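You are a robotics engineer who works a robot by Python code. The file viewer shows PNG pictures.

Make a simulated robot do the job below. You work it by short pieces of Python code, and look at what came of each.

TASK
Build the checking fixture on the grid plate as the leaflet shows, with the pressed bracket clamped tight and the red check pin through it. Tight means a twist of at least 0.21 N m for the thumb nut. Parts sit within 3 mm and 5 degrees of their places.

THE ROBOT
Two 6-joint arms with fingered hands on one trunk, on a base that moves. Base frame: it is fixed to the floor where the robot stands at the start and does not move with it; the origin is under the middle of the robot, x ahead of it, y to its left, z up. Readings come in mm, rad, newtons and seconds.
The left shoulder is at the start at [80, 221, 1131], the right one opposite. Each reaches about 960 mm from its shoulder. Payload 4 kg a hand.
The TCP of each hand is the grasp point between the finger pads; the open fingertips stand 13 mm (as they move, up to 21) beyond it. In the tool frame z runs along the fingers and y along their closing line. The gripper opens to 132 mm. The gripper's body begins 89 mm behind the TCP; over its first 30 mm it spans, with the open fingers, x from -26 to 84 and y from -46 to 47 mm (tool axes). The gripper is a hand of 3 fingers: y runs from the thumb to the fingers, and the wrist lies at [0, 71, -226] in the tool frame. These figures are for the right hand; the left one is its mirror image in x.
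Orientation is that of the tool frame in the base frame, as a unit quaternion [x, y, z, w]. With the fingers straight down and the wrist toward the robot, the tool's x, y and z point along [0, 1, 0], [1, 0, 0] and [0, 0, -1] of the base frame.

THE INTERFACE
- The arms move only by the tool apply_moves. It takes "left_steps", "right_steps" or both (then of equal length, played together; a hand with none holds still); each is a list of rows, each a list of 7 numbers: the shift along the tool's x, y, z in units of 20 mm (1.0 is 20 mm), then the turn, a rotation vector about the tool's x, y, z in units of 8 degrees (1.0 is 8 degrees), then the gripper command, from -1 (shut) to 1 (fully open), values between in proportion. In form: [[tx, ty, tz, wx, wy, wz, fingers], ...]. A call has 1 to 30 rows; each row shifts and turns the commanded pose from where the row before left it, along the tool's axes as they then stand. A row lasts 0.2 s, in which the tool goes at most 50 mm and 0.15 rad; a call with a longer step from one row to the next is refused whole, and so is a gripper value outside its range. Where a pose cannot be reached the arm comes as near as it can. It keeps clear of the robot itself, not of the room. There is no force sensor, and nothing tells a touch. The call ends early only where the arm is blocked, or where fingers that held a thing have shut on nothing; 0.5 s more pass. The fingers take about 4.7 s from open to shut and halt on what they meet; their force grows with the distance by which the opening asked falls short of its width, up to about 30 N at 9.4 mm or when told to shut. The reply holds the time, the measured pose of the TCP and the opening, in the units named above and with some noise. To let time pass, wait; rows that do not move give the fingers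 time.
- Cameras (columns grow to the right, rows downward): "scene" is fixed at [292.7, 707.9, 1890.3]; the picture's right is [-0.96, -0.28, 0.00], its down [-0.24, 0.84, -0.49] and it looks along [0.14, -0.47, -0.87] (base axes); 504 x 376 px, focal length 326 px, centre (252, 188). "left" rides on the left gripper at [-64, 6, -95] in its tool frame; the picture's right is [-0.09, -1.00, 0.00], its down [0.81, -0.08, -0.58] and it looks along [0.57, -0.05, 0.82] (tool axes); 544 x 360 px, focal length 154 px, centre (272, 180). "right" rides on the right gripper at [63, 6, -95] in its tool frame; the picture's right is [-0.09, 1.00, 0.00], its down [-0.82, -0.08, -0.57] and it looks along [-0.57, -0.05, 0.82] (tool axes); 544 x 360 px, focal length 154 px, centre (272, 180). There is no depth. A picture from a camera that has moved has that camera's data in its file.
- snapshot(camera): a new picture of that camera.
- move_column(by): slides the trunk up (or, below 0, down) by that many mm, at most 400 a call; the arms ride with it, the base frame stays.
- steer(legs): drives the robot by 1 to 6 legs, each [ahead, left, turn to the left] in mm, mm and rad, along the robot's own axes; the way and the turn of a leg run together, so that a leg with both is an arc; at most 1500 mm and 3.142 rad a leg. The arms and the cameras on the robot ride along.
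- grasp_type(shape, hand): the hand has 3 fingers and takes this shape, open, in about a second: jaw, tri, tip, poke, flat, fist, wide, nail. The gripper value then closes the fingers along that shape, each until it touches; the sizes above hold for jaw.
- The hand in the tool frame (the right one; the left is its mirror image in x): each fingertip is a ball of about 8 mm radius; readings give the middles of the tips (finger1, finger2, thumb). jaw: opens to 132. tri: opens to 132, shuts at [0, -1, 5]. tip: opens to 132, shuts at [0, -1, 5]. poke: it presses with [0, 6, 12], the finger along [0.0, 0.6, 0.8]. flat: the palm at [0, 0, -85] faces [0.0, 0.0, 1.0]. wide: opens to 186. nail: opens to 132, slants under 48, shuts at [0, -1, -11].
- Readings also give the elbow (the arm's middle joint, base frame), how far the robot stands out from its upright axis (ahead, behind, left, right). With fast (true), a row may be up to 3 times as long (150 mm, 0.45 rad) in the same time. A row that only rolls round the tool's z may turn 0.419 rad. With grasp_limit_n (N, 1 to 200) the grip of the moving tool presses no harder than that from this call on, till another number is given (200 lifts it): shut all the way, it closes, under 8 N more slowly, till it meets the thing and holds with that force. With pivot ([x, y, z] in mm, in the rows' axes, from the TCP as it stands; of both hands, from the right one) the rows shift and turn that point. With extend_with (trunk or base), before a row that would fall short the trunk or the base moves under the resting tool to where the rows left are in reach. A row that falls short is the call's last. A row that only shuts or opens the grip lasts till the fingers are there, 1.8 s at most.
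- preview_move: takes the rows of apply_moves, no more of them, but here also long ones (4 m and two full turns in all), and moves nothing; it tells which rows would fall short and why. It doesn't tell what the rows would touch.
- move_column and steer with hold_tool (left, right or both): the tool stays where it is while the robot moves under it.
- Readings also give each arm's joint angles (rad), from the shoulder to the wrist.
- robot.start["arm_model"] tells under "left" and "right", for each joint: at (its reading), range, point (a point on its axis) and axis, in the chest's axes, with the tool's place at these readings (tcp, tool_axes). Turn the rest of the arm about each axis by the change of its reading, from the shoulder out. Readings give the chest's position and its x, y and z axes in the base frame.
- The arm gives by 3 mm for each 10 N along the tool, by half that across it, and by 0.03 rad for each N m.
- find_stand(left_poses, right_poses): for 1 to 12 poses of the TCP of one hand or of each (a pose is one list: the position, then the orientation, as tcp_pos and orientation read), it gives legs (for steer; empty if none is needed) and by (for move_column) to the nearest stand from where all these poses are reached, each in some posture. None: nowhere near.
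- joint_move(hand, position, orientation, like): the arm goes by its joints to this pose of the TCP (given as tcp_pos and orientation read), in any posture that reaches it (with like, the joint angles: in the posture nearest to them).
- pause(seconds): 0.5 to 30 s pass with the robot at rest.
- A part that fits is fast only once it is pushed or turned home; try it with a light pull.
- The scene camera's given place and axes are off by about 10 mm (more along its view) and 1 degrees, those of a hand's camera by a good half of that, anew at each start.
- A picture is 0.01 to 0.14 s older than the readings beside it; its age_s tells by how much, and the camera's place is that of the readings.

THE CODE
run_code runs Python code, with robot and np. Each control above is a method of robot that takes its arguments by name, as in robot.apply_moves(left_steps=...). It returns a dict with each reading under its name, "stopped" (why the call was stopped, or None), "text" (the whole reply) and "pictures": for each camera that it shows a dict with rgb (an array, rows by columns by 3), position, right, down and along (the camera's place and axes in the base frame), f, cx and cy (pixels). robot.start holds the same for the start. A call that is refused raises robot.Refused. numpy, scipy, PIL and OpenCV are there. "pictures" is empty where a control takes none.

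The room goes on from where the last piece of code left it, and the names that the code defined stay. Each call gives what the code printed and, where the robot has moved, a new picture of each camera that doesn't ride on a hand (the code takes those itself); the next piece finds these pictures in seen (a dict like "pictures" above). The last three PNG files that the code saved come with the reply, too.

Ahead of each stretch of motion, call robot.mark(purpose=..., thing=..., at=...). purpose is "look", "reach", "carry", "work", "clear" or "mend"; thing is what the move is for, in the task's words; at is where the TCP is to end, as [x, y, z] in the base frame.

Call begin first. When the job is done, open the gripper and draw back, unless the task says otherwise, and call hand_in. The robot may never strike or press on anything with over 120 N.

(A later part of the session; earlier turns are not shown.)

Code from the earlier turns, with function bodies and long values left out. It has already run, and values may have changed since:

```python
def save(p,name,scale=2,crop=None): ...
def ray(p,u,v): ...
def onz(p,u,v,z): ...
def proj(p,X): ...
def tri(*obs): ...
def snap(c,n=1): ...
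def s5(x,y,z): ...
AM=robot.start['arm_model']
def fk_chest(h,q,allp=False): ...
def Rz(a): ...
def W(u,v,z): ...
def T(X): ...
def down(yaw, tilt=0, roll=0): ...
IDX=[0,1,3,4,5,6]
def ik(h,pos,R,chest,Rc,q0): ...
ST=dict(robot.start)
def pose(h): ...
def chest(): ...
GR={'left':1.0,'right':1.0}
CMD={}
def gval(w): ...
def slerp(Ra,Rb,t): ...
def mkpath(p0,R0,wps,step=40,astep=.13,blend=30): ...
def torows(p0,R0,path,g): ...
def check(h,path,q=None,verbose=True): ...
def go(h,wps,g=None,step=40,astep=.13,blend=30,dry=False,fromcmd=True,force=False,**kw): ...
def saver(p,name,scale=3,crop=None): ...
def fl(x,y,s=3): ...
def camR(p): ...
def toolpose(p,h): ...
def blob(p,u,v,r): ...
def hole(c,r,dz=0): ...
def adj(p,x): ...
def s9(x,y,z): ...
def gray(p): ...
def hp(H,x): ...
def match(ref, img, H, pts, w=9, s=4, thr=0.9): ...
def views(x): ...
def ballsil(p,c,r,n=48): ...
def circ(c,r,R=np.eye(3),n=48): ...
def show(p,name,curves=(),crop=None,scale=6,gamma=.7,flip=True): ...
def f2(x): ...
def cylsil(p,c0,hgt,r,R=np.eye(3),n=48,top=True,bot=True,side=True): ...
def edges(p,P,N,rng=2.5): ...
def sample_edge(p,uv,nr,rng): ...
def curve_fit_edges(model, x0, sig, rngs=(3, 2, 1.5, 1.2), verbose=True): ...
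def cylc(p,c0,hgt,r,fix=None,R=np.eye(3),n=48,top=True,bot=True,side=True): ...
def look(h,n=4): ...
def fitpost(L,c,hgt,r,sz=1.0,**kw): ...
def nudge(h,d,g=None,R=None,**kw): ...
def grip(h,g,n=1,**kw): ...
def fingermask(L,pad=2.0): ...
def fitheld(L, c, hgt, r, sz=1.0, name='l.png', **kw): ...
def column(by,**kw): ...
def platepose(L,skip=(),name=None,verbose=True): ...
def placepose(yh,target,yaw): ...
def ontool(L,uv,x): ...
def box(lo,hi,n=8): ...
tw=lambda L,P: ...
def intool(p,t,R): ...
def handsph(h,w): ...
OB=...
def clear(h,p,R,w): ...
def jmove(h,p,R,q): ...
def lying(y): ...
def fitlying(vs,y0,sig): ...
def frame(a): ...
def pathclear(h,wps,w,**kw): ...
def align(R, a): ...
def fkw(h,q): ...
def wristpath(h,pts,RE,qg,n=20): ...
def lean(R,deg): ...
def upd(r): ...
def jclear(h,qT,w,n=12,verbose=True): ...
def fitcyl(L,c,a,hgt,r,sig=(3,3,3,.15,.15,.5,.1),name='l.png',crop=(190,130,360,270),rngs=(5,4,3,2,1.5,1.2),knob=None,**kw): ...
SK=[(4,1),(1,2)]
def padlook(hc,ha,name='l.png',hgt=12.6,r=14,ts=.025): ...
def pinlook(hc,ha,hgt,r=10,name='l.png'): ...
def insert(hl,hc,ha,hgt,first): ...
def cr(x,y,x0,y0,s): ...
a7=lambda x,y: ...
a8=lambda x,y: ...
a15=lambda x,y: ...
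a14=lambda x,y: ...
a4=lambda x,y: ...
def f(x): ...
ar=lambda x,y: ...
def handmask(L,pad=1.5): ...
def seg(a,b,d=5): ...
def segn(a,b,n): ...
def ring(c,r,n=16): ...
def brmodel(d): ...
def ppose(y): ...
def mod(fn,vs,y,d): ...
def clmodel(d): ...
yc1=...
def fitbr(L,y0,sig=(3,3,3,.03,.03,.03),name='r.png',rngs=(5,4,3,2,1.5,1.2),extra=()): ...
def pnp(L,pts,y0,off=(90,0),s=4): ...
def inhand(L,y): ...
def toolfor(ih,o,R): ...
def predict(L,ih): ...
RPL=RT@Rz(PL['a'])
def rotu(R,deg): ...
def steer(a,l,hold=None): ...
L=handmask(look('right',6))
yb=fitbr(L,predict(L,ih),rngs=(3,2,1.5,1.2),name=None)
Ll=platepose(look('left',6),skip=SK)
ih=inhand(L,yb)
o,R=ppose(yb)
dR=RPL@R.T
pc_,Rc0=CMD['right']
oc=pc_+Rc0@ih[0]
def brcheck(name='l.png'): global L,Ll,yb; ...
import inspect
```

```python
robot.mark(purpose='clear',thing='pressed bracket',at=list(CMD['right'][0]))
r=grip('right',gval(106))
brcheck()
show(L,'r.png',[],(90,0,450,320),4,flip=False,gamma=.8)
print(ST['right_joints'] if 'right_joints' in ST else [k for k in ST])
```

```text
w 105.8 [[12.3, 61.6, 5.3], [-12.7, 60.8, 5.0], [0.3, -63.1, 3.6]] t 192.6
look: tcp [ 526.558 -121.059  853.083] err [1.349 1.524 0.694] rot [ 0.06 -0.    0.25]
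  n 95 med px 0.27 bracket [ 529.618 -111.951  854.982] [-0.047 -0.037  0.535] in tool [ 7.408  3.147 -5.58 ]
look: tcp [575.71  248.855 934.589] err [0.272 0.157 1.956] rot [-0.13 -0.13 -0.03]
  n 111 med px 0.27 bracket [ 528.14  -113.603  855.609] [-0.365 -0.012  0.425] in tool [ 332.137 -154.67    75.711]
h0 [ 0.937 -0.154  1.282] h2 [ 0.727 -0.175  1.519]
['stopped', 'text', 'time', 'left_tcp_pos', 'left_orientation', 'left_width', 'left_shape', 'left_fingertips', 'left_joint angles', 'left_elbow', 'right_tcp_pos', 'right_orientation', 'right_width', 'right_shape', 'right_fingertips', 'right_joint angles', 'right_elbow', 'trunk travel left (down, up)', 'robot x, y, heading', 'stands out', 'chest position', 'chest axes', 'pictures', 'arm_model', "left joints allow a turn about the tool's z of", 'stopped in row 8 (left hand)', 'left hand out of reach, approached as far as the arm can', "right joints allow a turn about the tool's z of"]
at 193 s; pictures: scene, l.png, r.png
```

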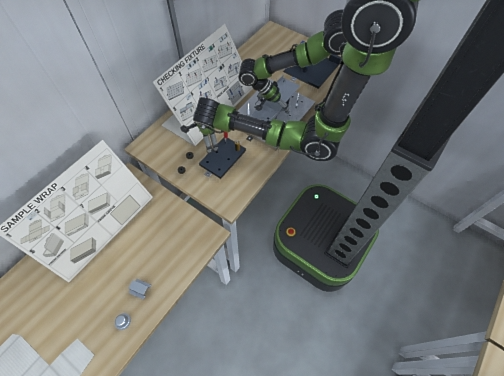

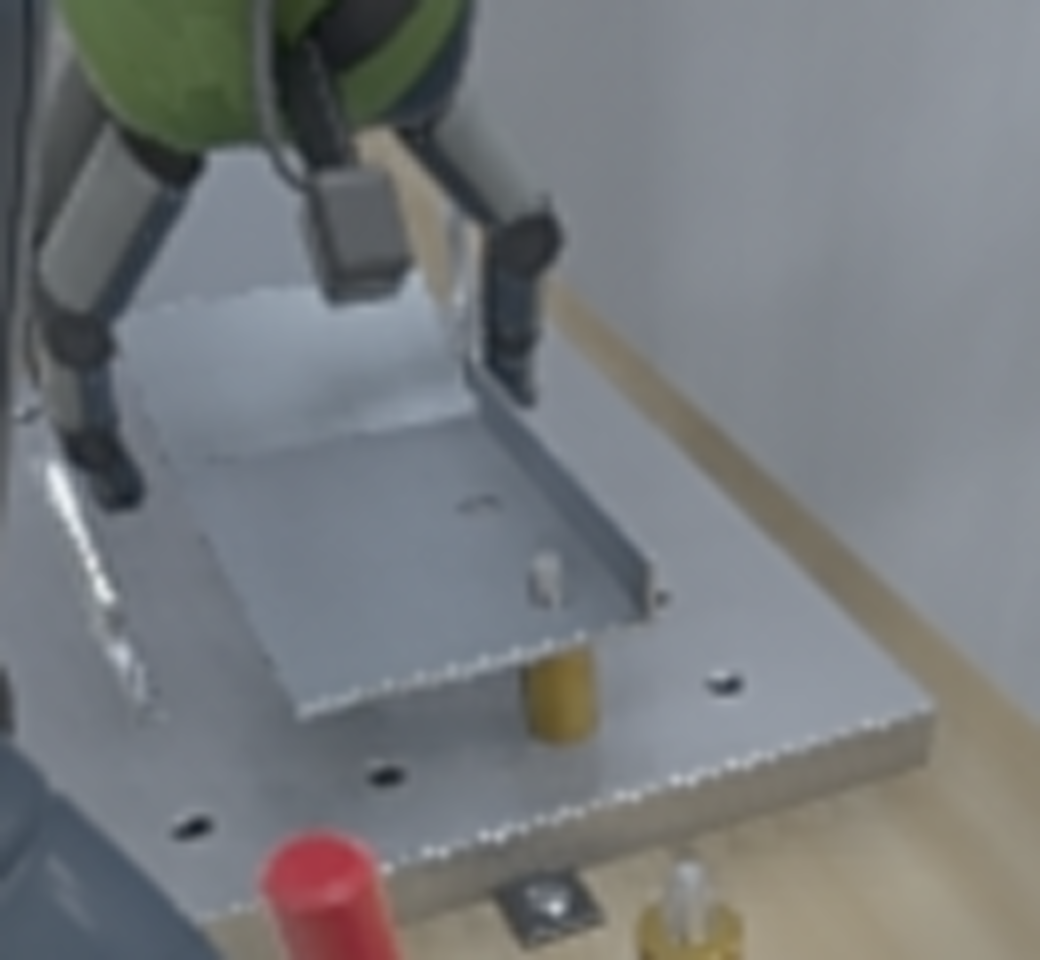

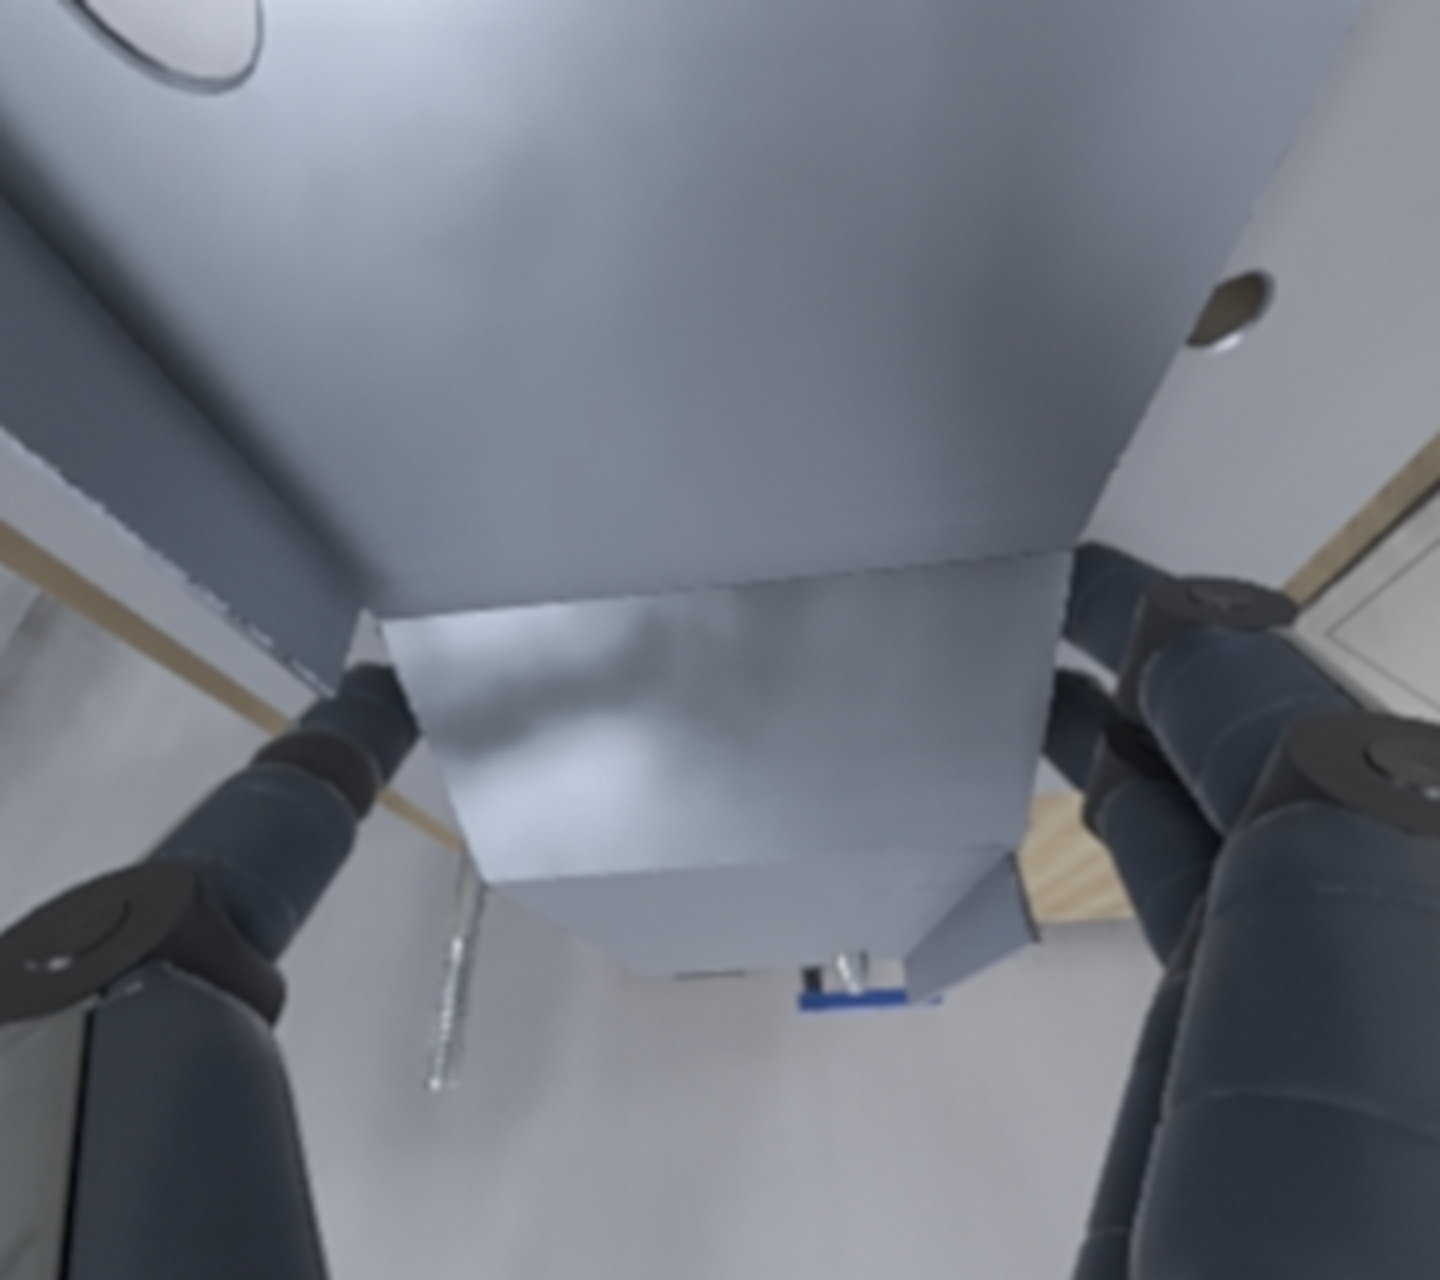

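```python
print(ST['right_joint angles'],ST['left_joint angles'],T(chest()[0]),ST['trunk travel left (down, up)'])
print(OB)
print([ (j['range']) for j in robot.start['arm_model']['right']['joints']] if 'joints' in robot.start['arm_model']['right'] else robot.start['arm_model']['right'])
```

```text
[-0.511, 0.48, 0.0, 0.627, 0.014, -1.894, 0.67] [0.298, -0.017, 0.0, 1.625, 0.543, -1.175, 2.187] [  81.356  -43.711 1562.4  ] [-815.0, 25.0]
{'red': (587, 143.5, 893, 9), 'br3': (526.6, 143.5, 880, 10), 's1': (602.6, -36, 887, 4.5), 's2': (454, -187.8, 911, 4.5), 'bt': (np.float64(504.5380013276517), np.float64(-187.02614836969414), 877, 14), 'bs': (np.float64(553.0181908283218), np.float64(-36.52807121925637), 853, 14), 'p2': (np.float64(555.0411942876929), np.float64(-236.5178396000497), 890, 10), 'p1': (np.float64(502.5149978682807), np.float64(12.963620011099204), 866, 10)}
{'at': [-0.02461, 1.35246, 0.0, 2.26561, -0.01728, 1.96891, 0.01222], 'range': [[-1.8675, 1.8675], [-1.15192, 2.16421], [0.0, 0.0], [0.03491, 2.56563], [-2.86234, 2.86234], [-2.00713, 2.00713], [-3.00197, 3.00197]], 'point': [[76.4, -222.2, 103.7], [76.7, -222.1, 0.1], [186.6, -219.3, -23.9], [451.0, -212.8, -43.0], [434.2, -213.3, 71.6], [327.0, -216.2, 278.0], [282.3, -216.1, 224.2]], 'axis': [[0.0029, 0.0011, -1.0], [0.0247, -0.9997, -0.001], [0.0, 0.0, 0.0], [0.0247, -0.9997, -0.001], [-0.461, -0.0123, 0.8873], [0.0094, -0.9999, -0.0089], [-0.6392, 0.0009, -0.7691]], 'slides': [False, False, False, False, False, False, False], 'tcp': [257.4, -215.9, 52.1], 'tool_axes': [[0.0, 1.0, 0.0012], [1.0, 0.0, 0.0047], [0.0047, 0.0012, -1.0]]}
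at 193 s; pictures: none, as the robot has not moved
```

```python
c0,Rc0=chest()
def sols(h,p,R,c):
    out=[]
    for q5 in(-2.5,-1.2,0,1.2,2.5):
      for q6 in(-1.3,1.0):
        for q7 in(-2,0,2):
            q,e,m=ik(h,p,R,c,Rc0,[0,.3,0,1.2,q5,q6,q7])
            q=(q+np.pi)%(2*np.pi)-np.pi
            rg=np.array(AM[h]['range']);m=np.min(np.minimum(q-rg[:,0],rg[:,1]-q)[IDX])
            if e<.002 and m>-0.1 and not any(np.abs(q-o).max()<.05 for o,_ in out): out.append((q,round(float(m),2)))
    return out
np.set_printoptions(precision=2,suppress=True,linewidth=160)
for ch in [(81,-44,1562),(81,-44,1420),(176,-44,1500),(176,-44,1420)]:
    print('chest',ch)
    for nm,pp in [('c1',(601,-431,850)),('s1',(602.6,-36,864)),('c2',(603,-521,874)),('s2',(454,-188,888))]:
        for yaw in(0,180):
            print('  ',nm,yaw,sols('right',W(*pp),down(yaw),W(*ch)))
```

```text
chest (81, -44, 1562)
   c1 0 [(array([ 0.48,  0.47,  0.  ,  0.7 , -2.54,  1.55, -2.19]), 0.32), (array([ 0.48,  0.47,  0.  ,  0.7 ,  0.6 , -1.55,  0.95]), 0.46)]
   c1 180 [(array([ 0.2 ,  0.27,  0.  ,  1.  , -0.74, -1.21, -1.53]), 0.79), (array([0.2 , 0.27, 0.  , 1.  , 2.41, 1.21, 1.61]), 0.46)]
   s1 0 [(array([-0.35,  0.32,  0.  ,  0.98,  0.73, -1.14,  1.65]), 0.86), (array([-0.35,  0.32,  0.  ,  0.98, -2.41,  1.14, -1.49]), 0.45)]
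   s1 180 [(array([-0.6 ,  0.64,  0.  ,  0.45, -0.56, -1.53, -0.82]), 0.41), (array([-0.6 ,  0.64,  0.  ,  0.45,  2.58,  1.53,  2.32]), 0.28), (array([-0.6 ,  0.86,  0.  , -0.02, -0.58, -1.32, -0.69]), -0.06)]
   c2 0 [(array([ 0.63,  0.73,  0.  ,  0.3 , -2.59,  1.5 , -2.37]), 0.26), (array([ 0.63,  0.73,  0.  ,  0.3 ,  0.55, -1.5 ,  0.77]), 0.26), (array([ 0.63,  0.81,  0.  ,  0.12,  0.55, -1.42,  0.72]), 0.09)]
   c2 180 [(array([ 0.39,  0.34,  0.  ,  0.98, -0.72, -1.13, -1.71]), 0.88), (array([0.39, 0.34, 0.  , 0.98, 2.42, 1.13, 1.43]), 0.44)]
   s2 0 [(array([-0.03, -0.2 ,  0.  ,  1.67, -2.44,  1.47, -1.62]), 0.42), (array([-0.03, -0.2 ,  0.  ,  1.67,  0.7 , -1.47,  1.52]), 0.53)]
   s2 180 [(array([-0.47, -0.11,  0.  ,  1.58, -0.63, -1.78, -1.14]), 0.22), (array([-0.47, -0.11,  0.  ,  1.58,  2.51,  1.78,  2.  ]), 0.22)]
chest (81, -44, 1420)
   c1 0 [(array([ 0.48,  0.33,  0.  ,  1.34, -2.48,  1.96, -1.89]), 0.05), (array([ 0.48,  0.33,  0.  ,  1.34,  0.66, -1.96,  1.25]), 0.05)]
   c1 180 [(array([ 0.2 ,  0.2 ,  0.  ,  1.53, -0.68, -1.56, -1.83]), 0.45), (array([0.2 , 0.2 , 0.  , 1.53, 2.46, 1.56, 1.31]), 0.4)]
   s1 0 [(array([-0.35,  0.25,  0.  ,  1.5 , -2.49,  1.49, -1.19]), 0.37), (array([-0.35,  0.25,  0.  ,  1.5 ,  0.65, -1.49,  1.95]), 0.51)]
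   s1 180 [(array([-0.6 ,  0.44,  0.  ,  1.22, -0.63, -2.01, -1.15]), -0.0), (array([-0.6 ,  0.44,  0.  ,  1.22,  2.51,  2.01,  1.99]), -0.0)]
   c2 0 [(array([ 0.63,  0.48,  0.  ,  1.18, -2.52,  2.03, -2.02]), -0.03), (array([ 0.63,  0.48,  0.  ,  1.18,  0.62, -2.04,  1.12]), -0.03)]
   c2 180 [(array([ 0.39,  0.28,  0.  ,  1.49, -0.64, -1.48, -2.  ]), 0.53), (array([0.39, 0.28, 0.  , 1.49, 2.5 , 1.48, 1.14]), 0.36)]
   s2 0 [(array([-0.03, -0.21,  0.  ,  2.09, -2.42,  1.79, -1.35]), 0.22), (array([-0.03, -0.21,  0.  ,  2.09,  0.72, -1.79,  1.79]), 0.22)]
   s2 180 []
chest (176, -44, 1500)
   c1 0 [(array([ 0.59,  0.12,  0.  ,  1.4 , -2.55,  1.89, -2.08]), 0.11), (array([ 0.59,  0.12,  0.  ,  1.4 ,  0.6 , -1.89,  1.06]), 0.11)]
   c1 180 [(array([ 0.26, -0.05,  0.  ,  1.59, -0.68, -1.38, -1.75]), 0.63), (array([ 0.26, -0.05,  0.  ,  1.59,  2.46,  1.38,  1.39]), 0.41)]
   s1 0 [(array([-0.43,  0.01,  0.  ,  1.56, -2.49,  1.31, -1.23]), 0.37), (array([-0.43,  0.01,  0.  ,  1.56,  0.65, -1.31,  1.91]), 0.7)]
   s1 180 [(array([-0.71,  0.23,  0.  ,  1.29, -0.56, -1.96, -0.96]), 0.04), (array([-0.71,  0.23,  0.  ,  1.29,  2.59,  1.96,  2.18]), 0.04)]
   c2 0 [(array([ 0.74,  0.27,  0.  ,  1.26, -2.6 ,  1.99, -2.21]), 0.01), (array([ 0.74,  0.27,  0.  ,  1.26,  0.54, -1.99,  0.93]), 0.01)]
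   c2 180 [(array([ 0.48,  0.04,  0.  ,  1.56, -0.63, -1.29, -1.97]), 0.71), (array([0.48, 0.04, 0.  , 1.56, 2.51, 1.29, 1.17]), 0.35)]
   s2 0 [(array([-0.04, -0.48,  0.  ,  2.06, -2.44,  1.55, -1.54]), 0.42), (array([-0.04, -0.48,  0.  ,  2.06,  0.7 , -1.55,  1.6 ]), 0.46)]
   s2 180 [(array([-0.64, -0.35,  0.  ,  1.97, -0.61, -2.  , -1.09]), 0.0), (array([-0.64, -0.35,  0.  ,  1.97,  2.54,  2.  ,  2.05]), 0.0)]
chest (176, -44, 1420)
   c1 0 [(array([ 0.59,  0.11,  0.  ,  1.64, -2.48,  2.08, -1.93]), -0.08), (array([ 0.59,  0.11,  0.  ,  1.64,  0.66, -2.08,  1.21]), -0.08)]
   c1 180 [(array([ 0.26, -0.05,  0.  ,  1.82, -0.67, -1.56, -1.9 ]), 0.45), (array([ 0.26, -0.05,  0.  ,  1.82,  2.47,  1.56,  1.24]), 0.39)]
   s1 0 [(array([-0.43,  0.02,  0.  ,  1.79, -2.51,  1.49, -1.09]), 0.35), (array([-0.43,  0.02,  0.  ,  1.79,  0.63, -1.49,  2.05]), 0.51)]
   s1 180 []
   c2 0 []
   c2 180 [(array([ 0.48,  0.05,  0.  ,  1.78, -0.61, -1.48, -2.11]), 0.53), (array([0.48, 0.05, 0.  , 1.78, 2.53, 1.48, 1.03]), 0.33)]
   s2 0 [(array([-0.04, -0.48,  0.  ,  2.29, -2.43,  1.73, -1.39]), 0.28), (array([-0.04, -0.48,  0.  ,  2.29,  0.71, -1.73,  1.75]), 0.28)]
   s2 180 []
at 193 s; pictures: none, as the robot has not moved
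```

```python
_clear0=clear
BX={'bl':([484,-112,853],[574,35,855]),'bh':([484,-258,877],[575,-125,879]),'fl':([483,-92,853],[486,35,869]),'fh':([572,-258,877],[575,-132,893]),
    'c1':([541,-443,803],[640,-419,852.5]),'c2':([542,-533,803],[641,-509,876.5])}
def clear(h,p,R,w):
    out=_clear0(h,p,R,w)
    S=handsph(h,w);C=T(p+S[:,:3]@R.T);r=S[:,3]
    for k,(lo,hi) in BX.items():
        v=np.linalg.norm(np.maximum(np.maximum(np.array(lo)-C,C-hi),0),axis=1)-r
        if v.min()<25: out[k]=(round(float(v.min()),1),int(v.argmin()))
    return out
p0,R0=CMD['right']
wps=[(W(530,-132,935),lean(R0,-8)),(W(590,-330,950),down(160)),(W(601,-433,900),down(180,0,2.5))]
path=mkpath(p0,R0,wps,40,.13,30)
q=ST['right_joint angles']
for p,R in path:
    q,e,m=ik('right',p,R,*chest(),q);print(T(p),q,m,clear('right',p,R,106))
print(yc1); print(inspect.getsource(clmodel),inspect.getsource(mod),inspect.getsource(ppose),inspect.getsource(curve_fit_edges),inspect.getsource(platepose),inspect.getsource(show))
```

```text
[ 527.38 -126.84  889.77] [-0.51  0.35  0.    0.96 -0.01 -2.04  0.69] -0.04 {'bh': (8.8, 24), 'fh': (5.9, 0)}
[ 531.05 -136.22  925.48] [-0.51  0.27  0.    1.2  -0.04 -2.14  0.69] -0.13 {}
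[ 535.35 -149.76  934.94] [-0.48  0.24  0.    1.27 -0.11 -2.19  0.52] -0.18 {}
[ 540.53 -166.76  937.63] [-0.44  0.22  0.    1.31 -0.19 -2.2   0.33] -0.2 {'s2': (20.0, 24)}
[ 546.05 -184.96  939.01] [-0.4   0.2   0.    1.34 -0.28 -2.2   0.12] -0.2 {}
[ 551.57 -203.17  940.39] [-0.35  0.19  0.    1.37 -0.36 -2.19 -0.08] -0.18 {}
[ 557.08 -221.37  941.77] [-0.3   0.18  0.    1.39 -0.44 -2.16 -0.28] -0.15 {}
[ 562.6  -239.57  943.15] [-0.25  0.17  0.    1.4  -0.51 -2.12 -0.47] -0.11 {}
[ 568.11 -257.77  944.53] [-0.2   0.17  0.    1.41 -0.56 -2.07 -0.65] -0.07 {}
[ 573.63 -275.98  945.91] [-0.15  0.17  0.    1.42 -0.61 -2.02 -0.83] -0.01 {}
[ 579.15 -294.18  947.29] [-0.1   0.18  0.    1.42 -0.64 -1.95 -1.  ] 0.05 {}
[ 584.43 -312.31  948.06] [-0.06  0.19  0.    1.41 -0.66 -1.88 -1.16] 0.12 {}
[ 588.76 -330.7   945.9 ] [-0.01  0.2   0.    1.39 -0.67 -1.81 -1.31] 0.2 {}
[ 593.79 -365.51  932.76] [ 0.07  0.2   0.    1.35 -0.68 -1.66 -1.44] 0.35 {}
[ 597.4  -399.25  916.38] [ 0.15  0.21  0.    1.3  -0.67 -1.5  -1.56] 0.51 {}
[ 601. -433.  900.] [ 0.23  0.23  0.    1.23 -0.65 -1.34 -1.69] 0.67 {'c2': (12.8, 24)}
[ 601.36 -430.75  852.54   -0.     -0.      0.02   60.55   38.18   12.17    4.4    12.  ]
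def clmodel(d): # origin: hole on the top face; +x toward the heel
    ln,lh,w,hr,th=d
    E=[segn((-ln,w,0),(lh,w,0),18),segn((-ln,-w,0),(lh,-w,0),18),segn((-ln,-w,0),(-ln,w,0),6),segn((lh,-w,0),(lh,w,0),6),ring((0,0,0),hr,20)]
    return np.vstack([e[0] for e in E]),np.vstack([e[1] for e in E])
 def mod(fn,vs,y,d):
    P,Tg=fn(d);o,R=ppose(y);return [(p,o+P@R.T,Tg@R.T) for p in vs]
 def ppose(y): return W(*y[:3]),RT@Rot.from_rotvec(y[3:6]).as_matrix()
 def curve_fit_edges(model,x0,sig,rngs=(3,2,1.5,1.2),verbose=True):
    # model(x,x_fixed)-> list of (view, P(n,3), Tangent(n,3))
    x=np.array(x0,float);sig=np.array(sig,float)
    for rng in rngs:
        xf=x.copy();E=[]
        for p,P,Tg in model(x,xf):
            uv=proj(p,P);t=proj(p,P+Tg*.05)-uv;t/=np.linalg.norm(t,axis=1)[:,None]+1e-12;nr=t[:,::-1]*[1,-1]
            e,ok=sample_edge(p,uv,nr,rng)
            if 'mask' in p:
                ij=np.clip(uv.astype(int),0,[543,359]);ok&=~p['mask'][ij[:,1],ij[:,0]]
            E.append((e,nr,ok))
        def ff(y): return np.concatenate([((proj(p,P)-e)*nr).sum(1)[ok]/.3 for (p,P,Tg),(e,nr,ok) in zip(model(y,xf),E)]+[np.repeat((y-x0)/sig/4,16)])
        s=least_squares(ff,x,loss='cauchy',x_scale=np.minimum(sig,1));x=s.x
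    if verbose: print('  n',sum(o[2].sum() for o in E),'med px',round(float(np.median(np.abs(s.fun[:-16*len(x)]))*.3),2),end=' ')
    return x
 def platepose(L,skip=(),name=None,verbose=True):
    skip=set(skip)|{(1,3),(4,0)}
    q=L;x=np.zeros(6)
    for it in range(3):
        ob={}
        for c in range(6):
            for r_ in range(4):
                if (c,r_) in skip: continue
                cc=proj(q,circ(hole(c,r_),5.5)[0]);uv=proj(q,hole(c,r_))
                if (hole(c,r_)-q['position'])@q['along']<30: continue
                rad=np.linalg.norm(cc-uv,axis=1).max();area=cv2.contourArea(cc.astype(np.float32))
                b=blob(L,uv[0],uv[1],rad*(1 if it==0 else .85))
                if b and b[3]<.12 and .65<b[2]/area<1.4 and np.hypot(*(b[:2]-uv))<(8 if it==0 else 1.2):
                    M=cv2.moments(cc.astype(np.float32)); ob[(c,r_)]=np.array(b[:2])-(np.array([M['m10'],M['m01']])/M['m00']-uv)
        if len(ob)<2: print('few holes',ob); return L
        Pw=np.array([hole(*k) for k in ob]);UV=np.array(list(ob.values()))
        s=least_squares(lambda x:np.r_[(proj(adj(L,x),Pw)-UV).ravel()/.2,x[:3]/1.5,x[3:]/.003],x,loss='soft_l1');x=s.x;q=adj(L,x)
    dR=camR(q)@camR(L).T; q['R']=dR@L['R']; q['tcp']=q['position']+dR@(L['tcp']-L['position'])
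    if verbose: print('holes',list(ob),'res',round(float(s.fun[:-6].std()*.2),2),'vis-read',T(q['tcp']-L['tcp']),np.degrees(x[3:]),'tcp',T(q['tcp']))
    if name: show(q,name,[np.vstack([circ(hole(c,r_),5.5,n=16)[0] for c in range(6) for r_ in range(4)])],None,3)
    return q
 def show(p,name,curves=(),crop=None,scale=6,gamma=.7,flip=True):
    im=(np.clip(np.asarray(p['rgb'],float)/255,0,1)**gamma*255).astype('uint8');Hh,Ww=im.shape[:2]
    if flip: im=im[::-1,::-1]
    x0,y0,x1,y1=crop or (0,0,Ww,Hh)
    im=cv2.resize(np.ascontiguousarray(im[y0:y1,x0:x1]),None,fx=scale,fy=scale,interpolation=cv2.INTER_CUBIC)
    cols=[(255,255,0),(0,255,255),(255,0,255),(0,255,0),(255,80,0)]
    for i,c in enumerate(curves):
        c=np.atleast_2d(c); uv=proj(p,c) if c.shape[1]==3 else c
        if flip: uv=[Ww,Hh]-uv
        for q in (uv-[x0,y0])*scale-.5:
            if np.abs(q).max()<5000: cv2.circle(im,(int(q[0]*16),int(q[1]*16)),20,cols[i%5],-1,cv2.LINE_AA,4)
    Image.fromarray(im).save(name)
at 193 s; pictures: none, as the robot has not moved
```

```python
wps=[(W(529,-128,930),lean(R0,-19)),(W(585,-290,955),lean(down(150),-12)),(W(601,-433,905),down(180,0,2.5))]
path=mkpath(p0,R0,wps,36,.13,25)
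q=ST['right_joint angles']
ws=[106,106,106]+[46]*(len(path)-3)
for (p,R),w in zip(path,ws):
    q,e,m=ik('right',p,R,*chest(),q);print(T(p),q,m,clear('right',p,R,106))
print(pathclear('right',wps,106,blend=25))
```

```text
[ 526.68 -124.69  882.51] [-0.53  0.32  0.    1.   -0.02 -1.99  0.72] 0.02 {'bl': (18.0, 24), 'bh': (8.9, 12), 'fh': (4.0, 1)}
[ 528.33 -127.36  912.04] [-0.56  0.21  0.    1.25 -0.06 -2.03  0.76] -0.02 {'bh': (9.2, 24)}
[ 532.41 -138.08  928.62] [-0.55  0.15  0.    1.38 -0.12 -2.04  0.69] -0.03 {'bh': (17.5, 24)}
[ 537.79 -153.42  933.92] [-0.51  0.12  0.    1.43 -0.19 -2.07  0.5 ] -0.06 {'s2': (22.3, 25), 'bh': (23.9, 24)}
[ 543.96 -171.29  936.68] [-0.46  0.1   0.    1.47 -0.26 -2.08  0.3 ] -0.07 {'s2': (20.7, 26)}
[ 550.14 -189.15  939.44] [-0.41  0.09  0.    1.5  -0.33 -2.07  0.09] -0.06 {}
[ 556.32 -207.02  942.19] [-0.35  0.08  0.    1.52 -0.39 -2.05 -0.11] -0.05 {}
[ 562.49 -224.88  944.95] [-0.3   0.07  0.    1.54 -0.46 -2.02 -0.31] -0.02 {}
[ 568.67 -242.75  947.71] [-0.24  0.07  0.    1.55 -0.51 -1.98 -0.51] 0.02 {}
[ 574.84 -260.62  950.47] [-0.18  0.08  0.    1.56 -0.55 -1.94 -0.7 ] 0.07 {}
[ 580.66 -278.51  952.43] [-0.13  0.08  0.    1.56 -0.58 -1.88 -0.89] 0.13 {}
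[ 585.94 -301.69  950.13] [-0.06  0.1   0.    1.54 -0.61 -1.81 -1.06] 0.2 {}
[ 589.98 -334.5   939.44] [ 0.01  0.12  0.    1.49 -0.63 -1.7  -1.24] 0.31 {}
[ 593.65 -367.33  927.96] [ 0.09  0.14  0.    1.42 -0.64 -1.58 -1.4 ] 0.42 {}
[ 597.33 -400.17  916.48] [ 0.16  0.18  0.    1.34 -0.65 -1.47 -1.55] 0.54 {}
[ 601. -433.  905.] [ 0.23  0.22  0.    1.25 -0.65 -1.35 -1.7 ] 0.66 {'c2': (16.7, 24)}
{'plate': (23.6, 24), 'bl': (5.4, 13), 'bh': (2.1, 3), 'fl': (18.8, 30), 'fh': (2.0, 4), 's2': (19.2, 25), 'c2': (16.7, 24)}
at 193 s; pictures: none, as the robot has not moved
```

```python
wps=[(W(531,-124,935),lean(R0,-25)),(W(585,-290,958),lean(down(150),-17)),(W(601,-433,905),down(180,0,2.5))]
path=mkpath(p0,R0,wps,36,.14,25)
q=ST['right_joint angles']
for (p,R) in path:
    q,e,m=ik('right',p,R,*chest(),q);print(T(p),q,m,clear('right',p,R,106))
print(pathclear('right',wps,106,blend=25),clear('right',p0,R0,106))
```

```text
[ 527.04 -123.03  878.48] [-0.54  0.32  0.    0.98 -0.02 -1.97  0.73] 0.04 {'bl': (14.7, 24), 'bh': (8.1, 0), 'fl': (24.0, 27), 'fh': (3.6, 1)}
[ 528.87 -123.48  904.57] [-0.57  0.21  0.    1.22 -0.07 -1.99  0.77] 0.02 {'bl': (24.3, 24), 'bh': (4.3, 24), 'fh': (22.8, 12)}
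[ 531.74 -128.    926.8 ] [-0.59  0.13  0.    1.4  -0.12 -1.97  0.81] 0.04 {'bh': (10.1, 24)}
[ 536.45 -140.89  936.67] [-0.56  0.09  0.    1.47 -0.18 -1.99  0.66] 0.01 {'bh': (19.7, 24)}
[ 542.64 -159.78  939.96] [-0.51  0.07  0.    1.51 -0.25 -2.01  0.45] -0.0 {'s2': (22.6, 26)}
[ 548.99 -179.3   942.66] [-0.45  0.05  0.    1.55 -0.32 -2.01  0.23] -0.0 {}
[ 555.34 -198.81  945.37] [-0.39  0.03  0.    1.58 -0.38 -2.    0.01] 0.01 {}
[ 561.68 -218.32  948.07] [-0.33  0.02  0.    1.6  -0.45 -1.97 -0.21] 0.04 {}
[ 568.03 -237.84  950.77] [-0.27  0.02  0.    1.62 -0.5  -1.93 -0.42] 0.08 {}
[ 574.38 -257.35  953.48] [-0.2   0.02  0.    1.63 -0.55 -1.88 -0.62] 0.12 {}
[ 580.46 -276.85  955.55] [-0.14  0.03  0.    1.63 -0.58 -1.82 -0.82] 0.18 {}
[ 585.82 -300.79  953.09] [-0.07  0.05  0.    1.6  -0.6  -1.75 -1.02] 0.25 {}
[ 589.91 -333.86  941.74] [ 0.02  0.08  0.    1.54 -0.62 -1.66 -1.21] 0.35 {}
[ 593.6  -366.91  929.5 ] [ 0.1   0.12  0.    1.46 -0.63 -1.56 -1.38] 0.45 {}
[ 597.3  -399.95  917.25] [ 0.17  0.16  0.    1.36 -0.64 -1.46 -1.55] 0.55 {}
[ 601. -433.  905.] [ 0.23  0.22  0.    1.25 -0.65 -1.35 -1.7 ] 0.66 {'c2': (16.7, 24)}
{'plate': (23.1, 24), 'bl': (5.7, 13), 'bh': (2.2, 3), 'fl': (18.3, 30), 'fh': (2.3, 3), 's2': (22.3, 26), 'c2': (16.7, 24)} {'plate': (16.0, 12), 'bl': (3.9, 15), 'bh': (-0.1, 5), 'fl': (15.3, 30), 'fh': (3.0, 5)}
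at 193 s; pictures: none, as the robot has not moved
```

```python
wps=[(W(529,-124,935),lean(R0,-26)),(W(588,-290,952),lean(down(150),-21)),(W(601,-433,905),down(180,0,2.5))]
path=mkpath(p0,R0,wps,36,.14,25)
print(check('right',path),pathclear('right',wps,112,blend=25))
gs=[gval(114)]*3+[gval(46)]*(len(path)-3)
robot.mark(purpose='reach',thing='short blue clamp',at=list(wps[-1][0]))
r=go('right',wps,g=gs,step=36,astep=.14,blend=25,force=True);GR['right']=gval(46)
L=handmask(look('right',4))
show(L,'r.png',[mod(clmodel,[L],yc1,yc1[6:])[0][1]],(120,0,420,330),4,flip=False,gamma=.8)
```

```text
plan 17 rows; margin 0.02 err 0 q [ 0.23  0.22  0.    1.25 -0.65 -1.35 -1.7 ]
(0.02, 0, array([ 0.23,  0.22,  0.  ,  1.25, -0.65, -1.35, -1.7 ])) {'plate': (22.9, 24), 'bl': (8.1, 13), 'bh': (3.6, 4), 'fl': (18.8, 30), 'fh': (3.0, 5), 's2': (18.9, 27), 'bt': (24.3, 24), 'c2': (15.0, 24)}
right at [ 602.32 -433.01  904.1 ] err [ 1.32 -0.01 -0.9 ] rot err [ 0.44 -0.18 -0.06] w 45.3 t 197.2
look: tcp [ 604.13 -432.07  904.34] err [ 3.13  0.93 -0.66] rot [ 0.43 -0.2   0.03]
at 197 s; pictures: scene, r.png
```

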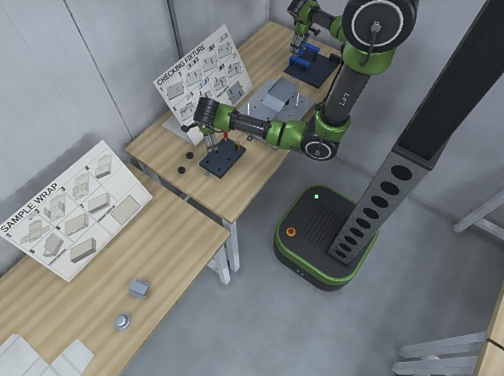

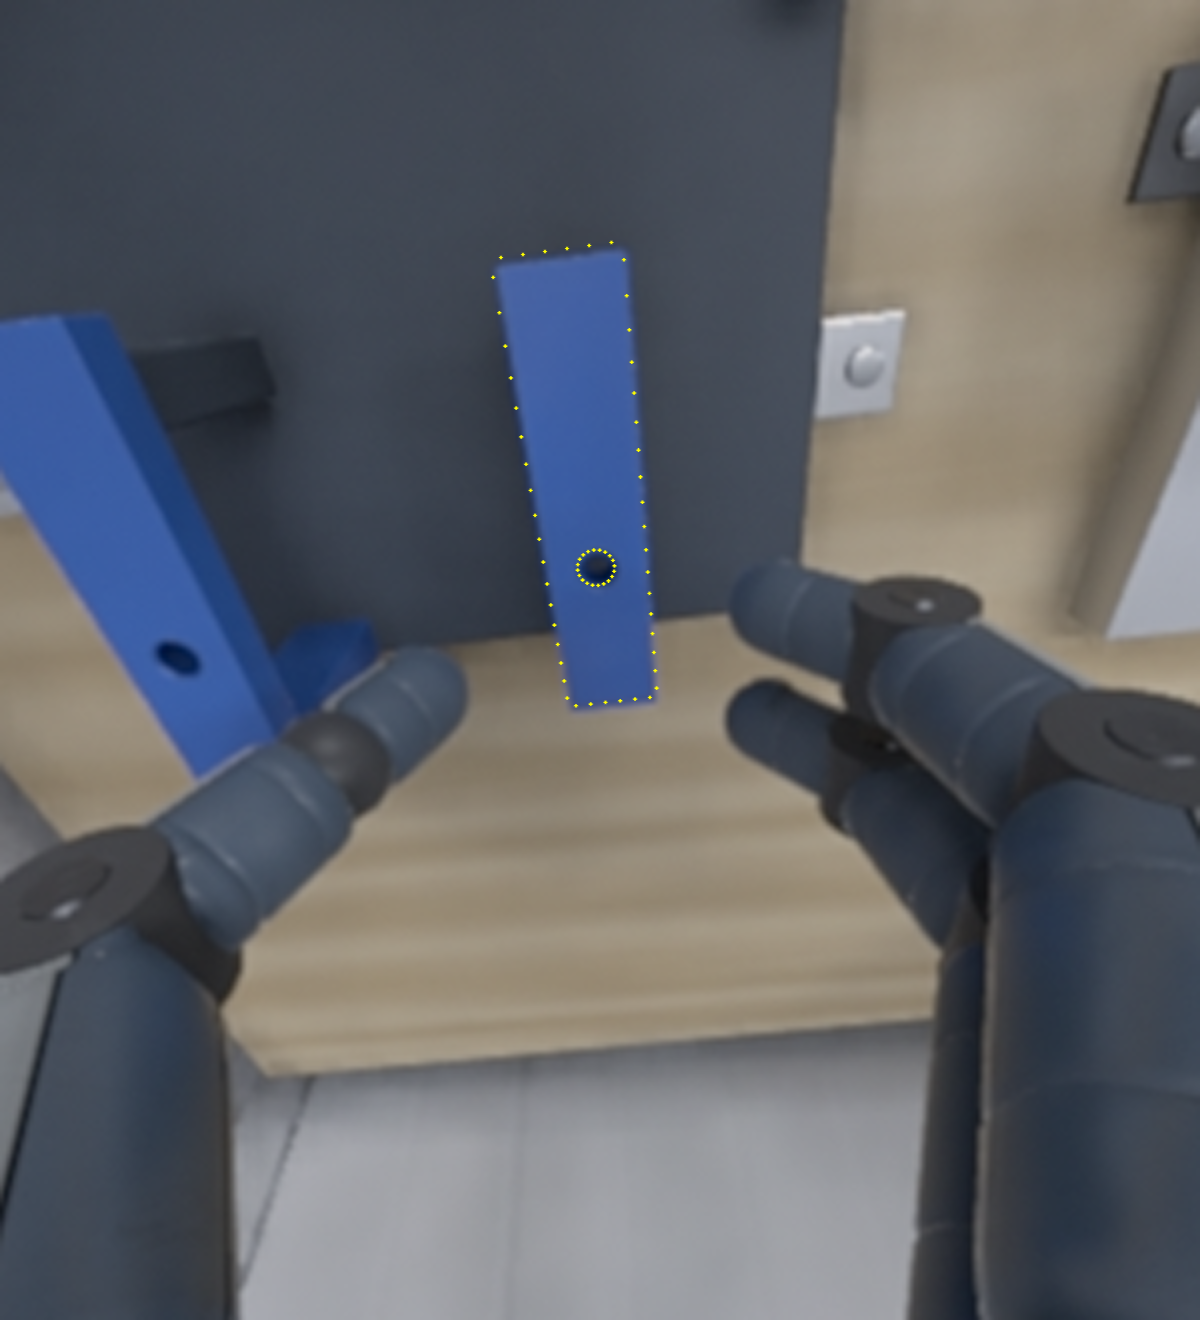

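```python
Lc1=L
def fitcl(Ls,y0,sig=(3,3,2,.001,.001,.05),d=None,rngs=(4,3,2,1.5,1.2)):
    d=CD if d is None else d
    y=curve_fit_edges(lambda y,yf:mod(clmodel,Ls,y,d),y0[:6],sig,rngs=rngs);o,R=ppose(y)
    print('clamp',y[:3],np.degrees(y[3:]),'in tool',Ls[-1]['R'].T@(o-Ls[-1]['tcp']));return y
y=curve_fit_edges(lambda y,yf:mod(clmodel,[L],y,y[6:]),yc1,[3,3,3,.001,.001,.05,2,2,.01,1,1],rngs=(4,3,2,1.5,1.2));print(y)
y0=np.array(yc1);y0[8]=12
y=curve_fit_edges(lambda y,yf:mod(clmodel,[L],y,y[6:]),y0,[3,3,3,.001,.001,.05,2,2,.01,1,1],rngs=(4,3,2,1.5,1.2));print(y)
CD=[60,38,12,4.4,12]
y1=fitcl([L],yc1)
y2=fitcl([L],np.r_[603,-521,876,0,0,.02],rngs=(6,4,3,2,1.5))
o,R=ppose(y2)
ex=[o+np.array([[x,12,-t] for x in np.arange(-60,39,4)])@R.T for t in(12,16)]
ex+=[o+np.array([[x,12,-t] for t in np.arange(0,74,4) for x in (22,38)])@R.T]
show(L,'r.png',[mod(clmodel,[L],y2,CD)[0][1],*ex],(80,50,300,220),6,flip=False,gamma=.6)
```

```text
n 68 med px 0.11 [ 601.58 -430.34  852.48   -0.     -0.      0.01   59.65   39.72   12.17    4.07   12.  ]
  n 68 med px 0.1 [ 600.9  -430.29  854.25   -0.     -0.      0.01   58.9    39.22   12.      4.     12.  ]
  n 63 med px 0.15 clamp [ 601.96 -430.37  854.17] [-0.13 -0.12  0.6 ] in tool [ 2.35 -0.86 50.18]
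  n 56 med px 0.1 clamp [ 602.91 -520.33  876.02] [ 0.01 -0.    0.66] in tool [  1.36 -89.59  23.78]
at 197 s; pictures: r.png
```

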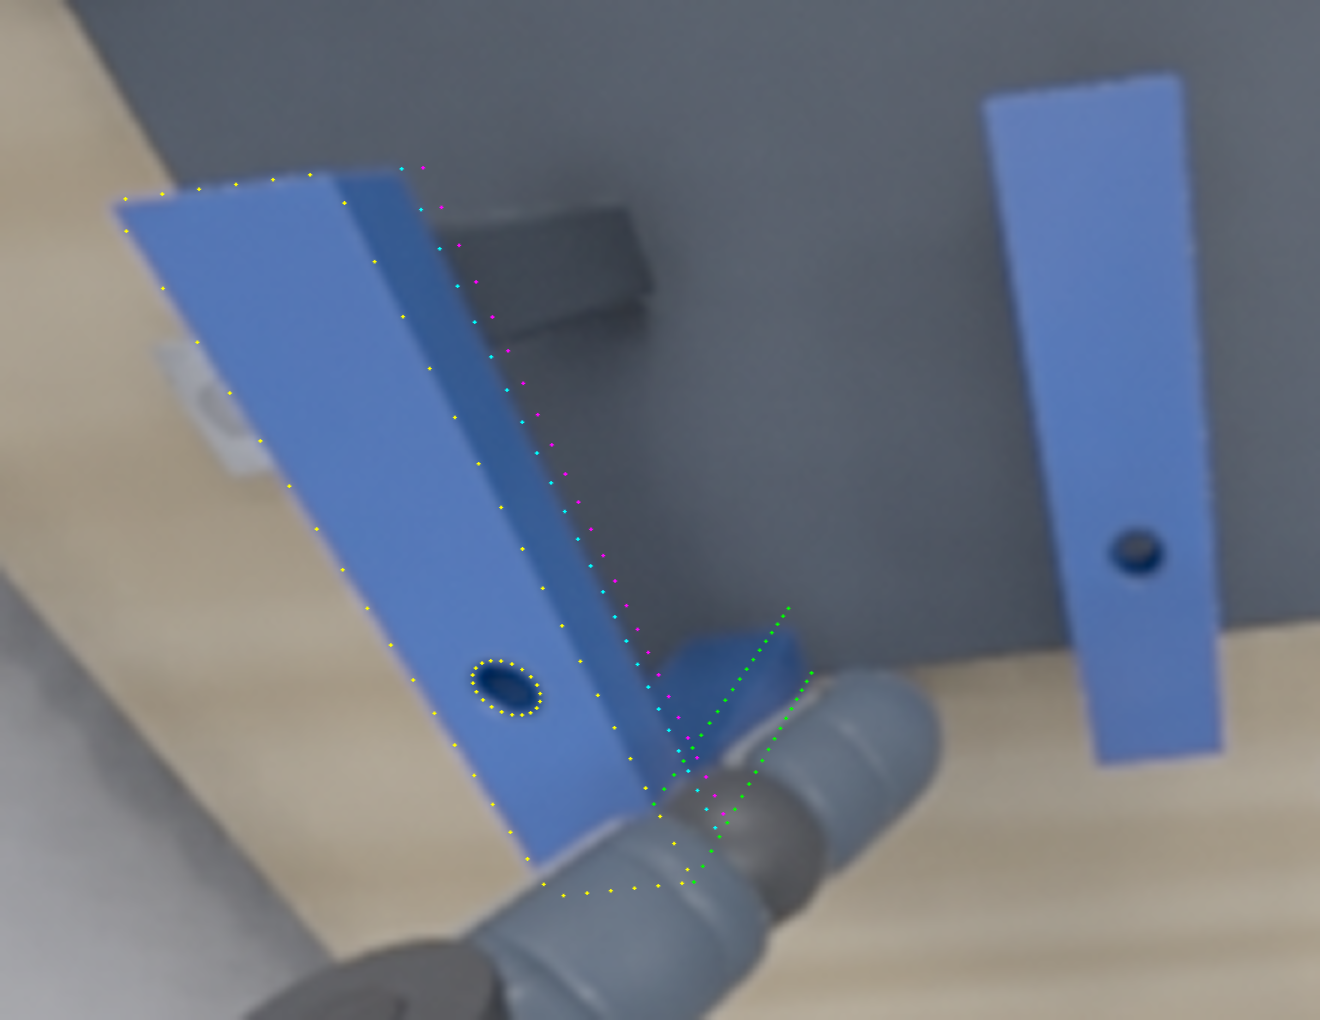

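```python
CD=[60,40,12.1,4.1,12]
Rg=down(180.6,0,2.5);pg=W(602,-432.5,851)
robot.mark(purpose='reach',thing='short blue clamp',at=list(pg))
r=go('right',[(pg,Rg)],step=20)
L=handmask(look('right',4));y1=fitcl([L],y1)
show(L,'r.png',[mod(clmodel,[L],y1,CD)[0][1]],(120,0,420,330),4,flip=False,gamma=.8)
print([T(L['tcp']+L['R']@t) for t in np.array(ST['right_fingertips'])])
```

```text
right at [ 601.79 -429.8   851.5 ] err [-0.21  2.7   0.5 ] rot err [ 0.42 -0.08 -0.07] w 45.3 t 198.9
look: tcp [ 602.09 -430.31  850.82] err [ 0.09  2.19 -0.18] rot [ 0.37 -0.17 -0.16]
  n 68 med px 0.12 clamp [ 600.24 -430.67  850.78] [-0.13 -0.1   0.5 ] in tool [ 1.85 -0.35  0.01]
[array([ 589.46, -399.07,  846.94]), array([ 613.58, -400.75,  846.22]), array([ 602.25, -462.2 ,  845.81])]
at 199 s; pictures: scene, r.png
```

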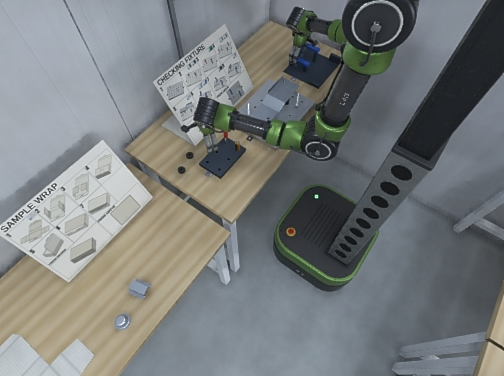

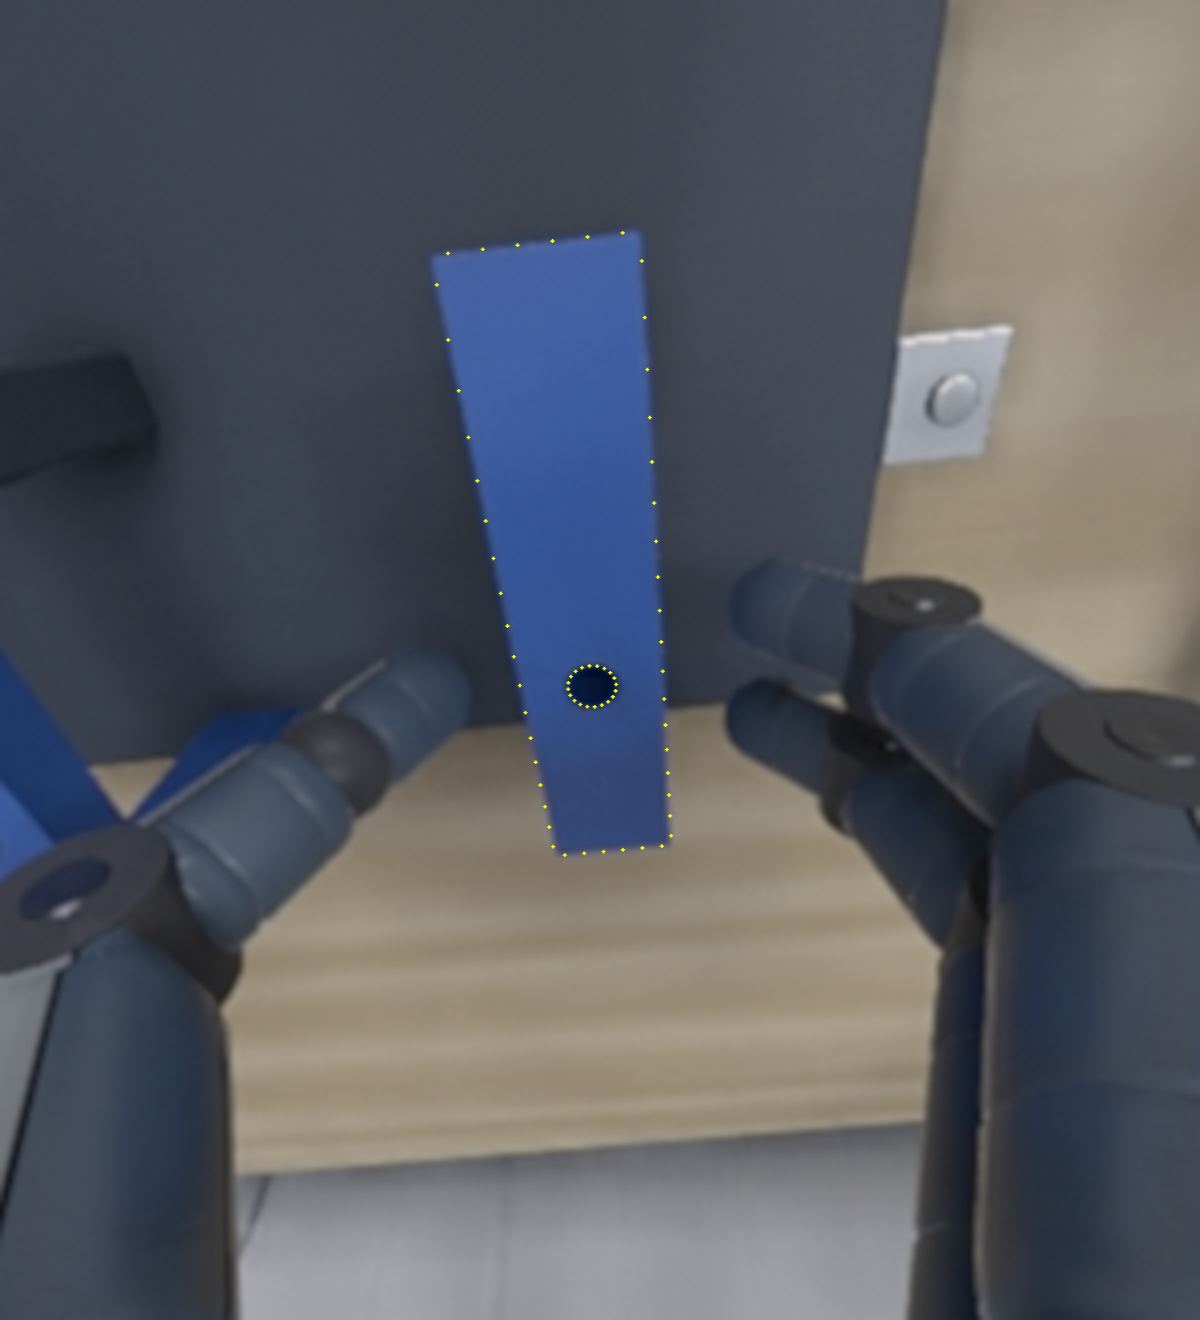

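```python
Lc2=L
y=curve_fit_edges(lambda y,yf:mod(clmodel,[Lc1,Lc2],y,y[6:]),np.r_[y1,CD],[3,3,3,.001,.001,.05,2,2,1,1,1],rngs=(4,3,2,1.5,1.2));print(y)
r=nudge('right',W(0,-1,-1.5))
r=grip('right',-1,grasp_limit_n=14)
L=handmask(look('right',4));y1=fitcl([L],y1,sig=(3,3,2,.03,.03,.05))
show(L,'r.png',[mod(clmodel,[L],y1,CD)[0][1]],(120,0,420,330),4,flip=False,gamma=.8)
print([T(L['tcp']+L['R']@t) for t in np.array(ST['right_fingertips'])])
```

```text
n 130 med px 0.21 [ 603.87 -430.78  845.12   -0.     -0.      0.01   63.92   42.33   12.81    4.37   12.  ]
right at [ 603.67 -432.62  851.5 ] err [1.67 0.88 2.  ] rot err [ 0.4   0.04 -0.07] w 45.3 t 199.5
w 19.2 [[12.5, 18.4, 5.1], [-11.5, 17.3, 5.8], [0.2, -17.8, 4.1]] t 201.3
look: tcp [ 604.14 -433.46  849.81] err [2.14 0.04 0.31] rot [ 0.33 -0.08 -0.11]
  n 59 med px 0.11 clamp [ 601.74 -432.99  851.34] [-0.77  0.27 -0.8 ] in tool [ 2.4   0.57 -1.51]
[array([ 591.49, -414.94,  845.61]), array([ 615.49, -415.8 ,  844.89]), array([ 604.1 , -451.04,  844.84])]
at 201 s; pictures: scene, r.png
```

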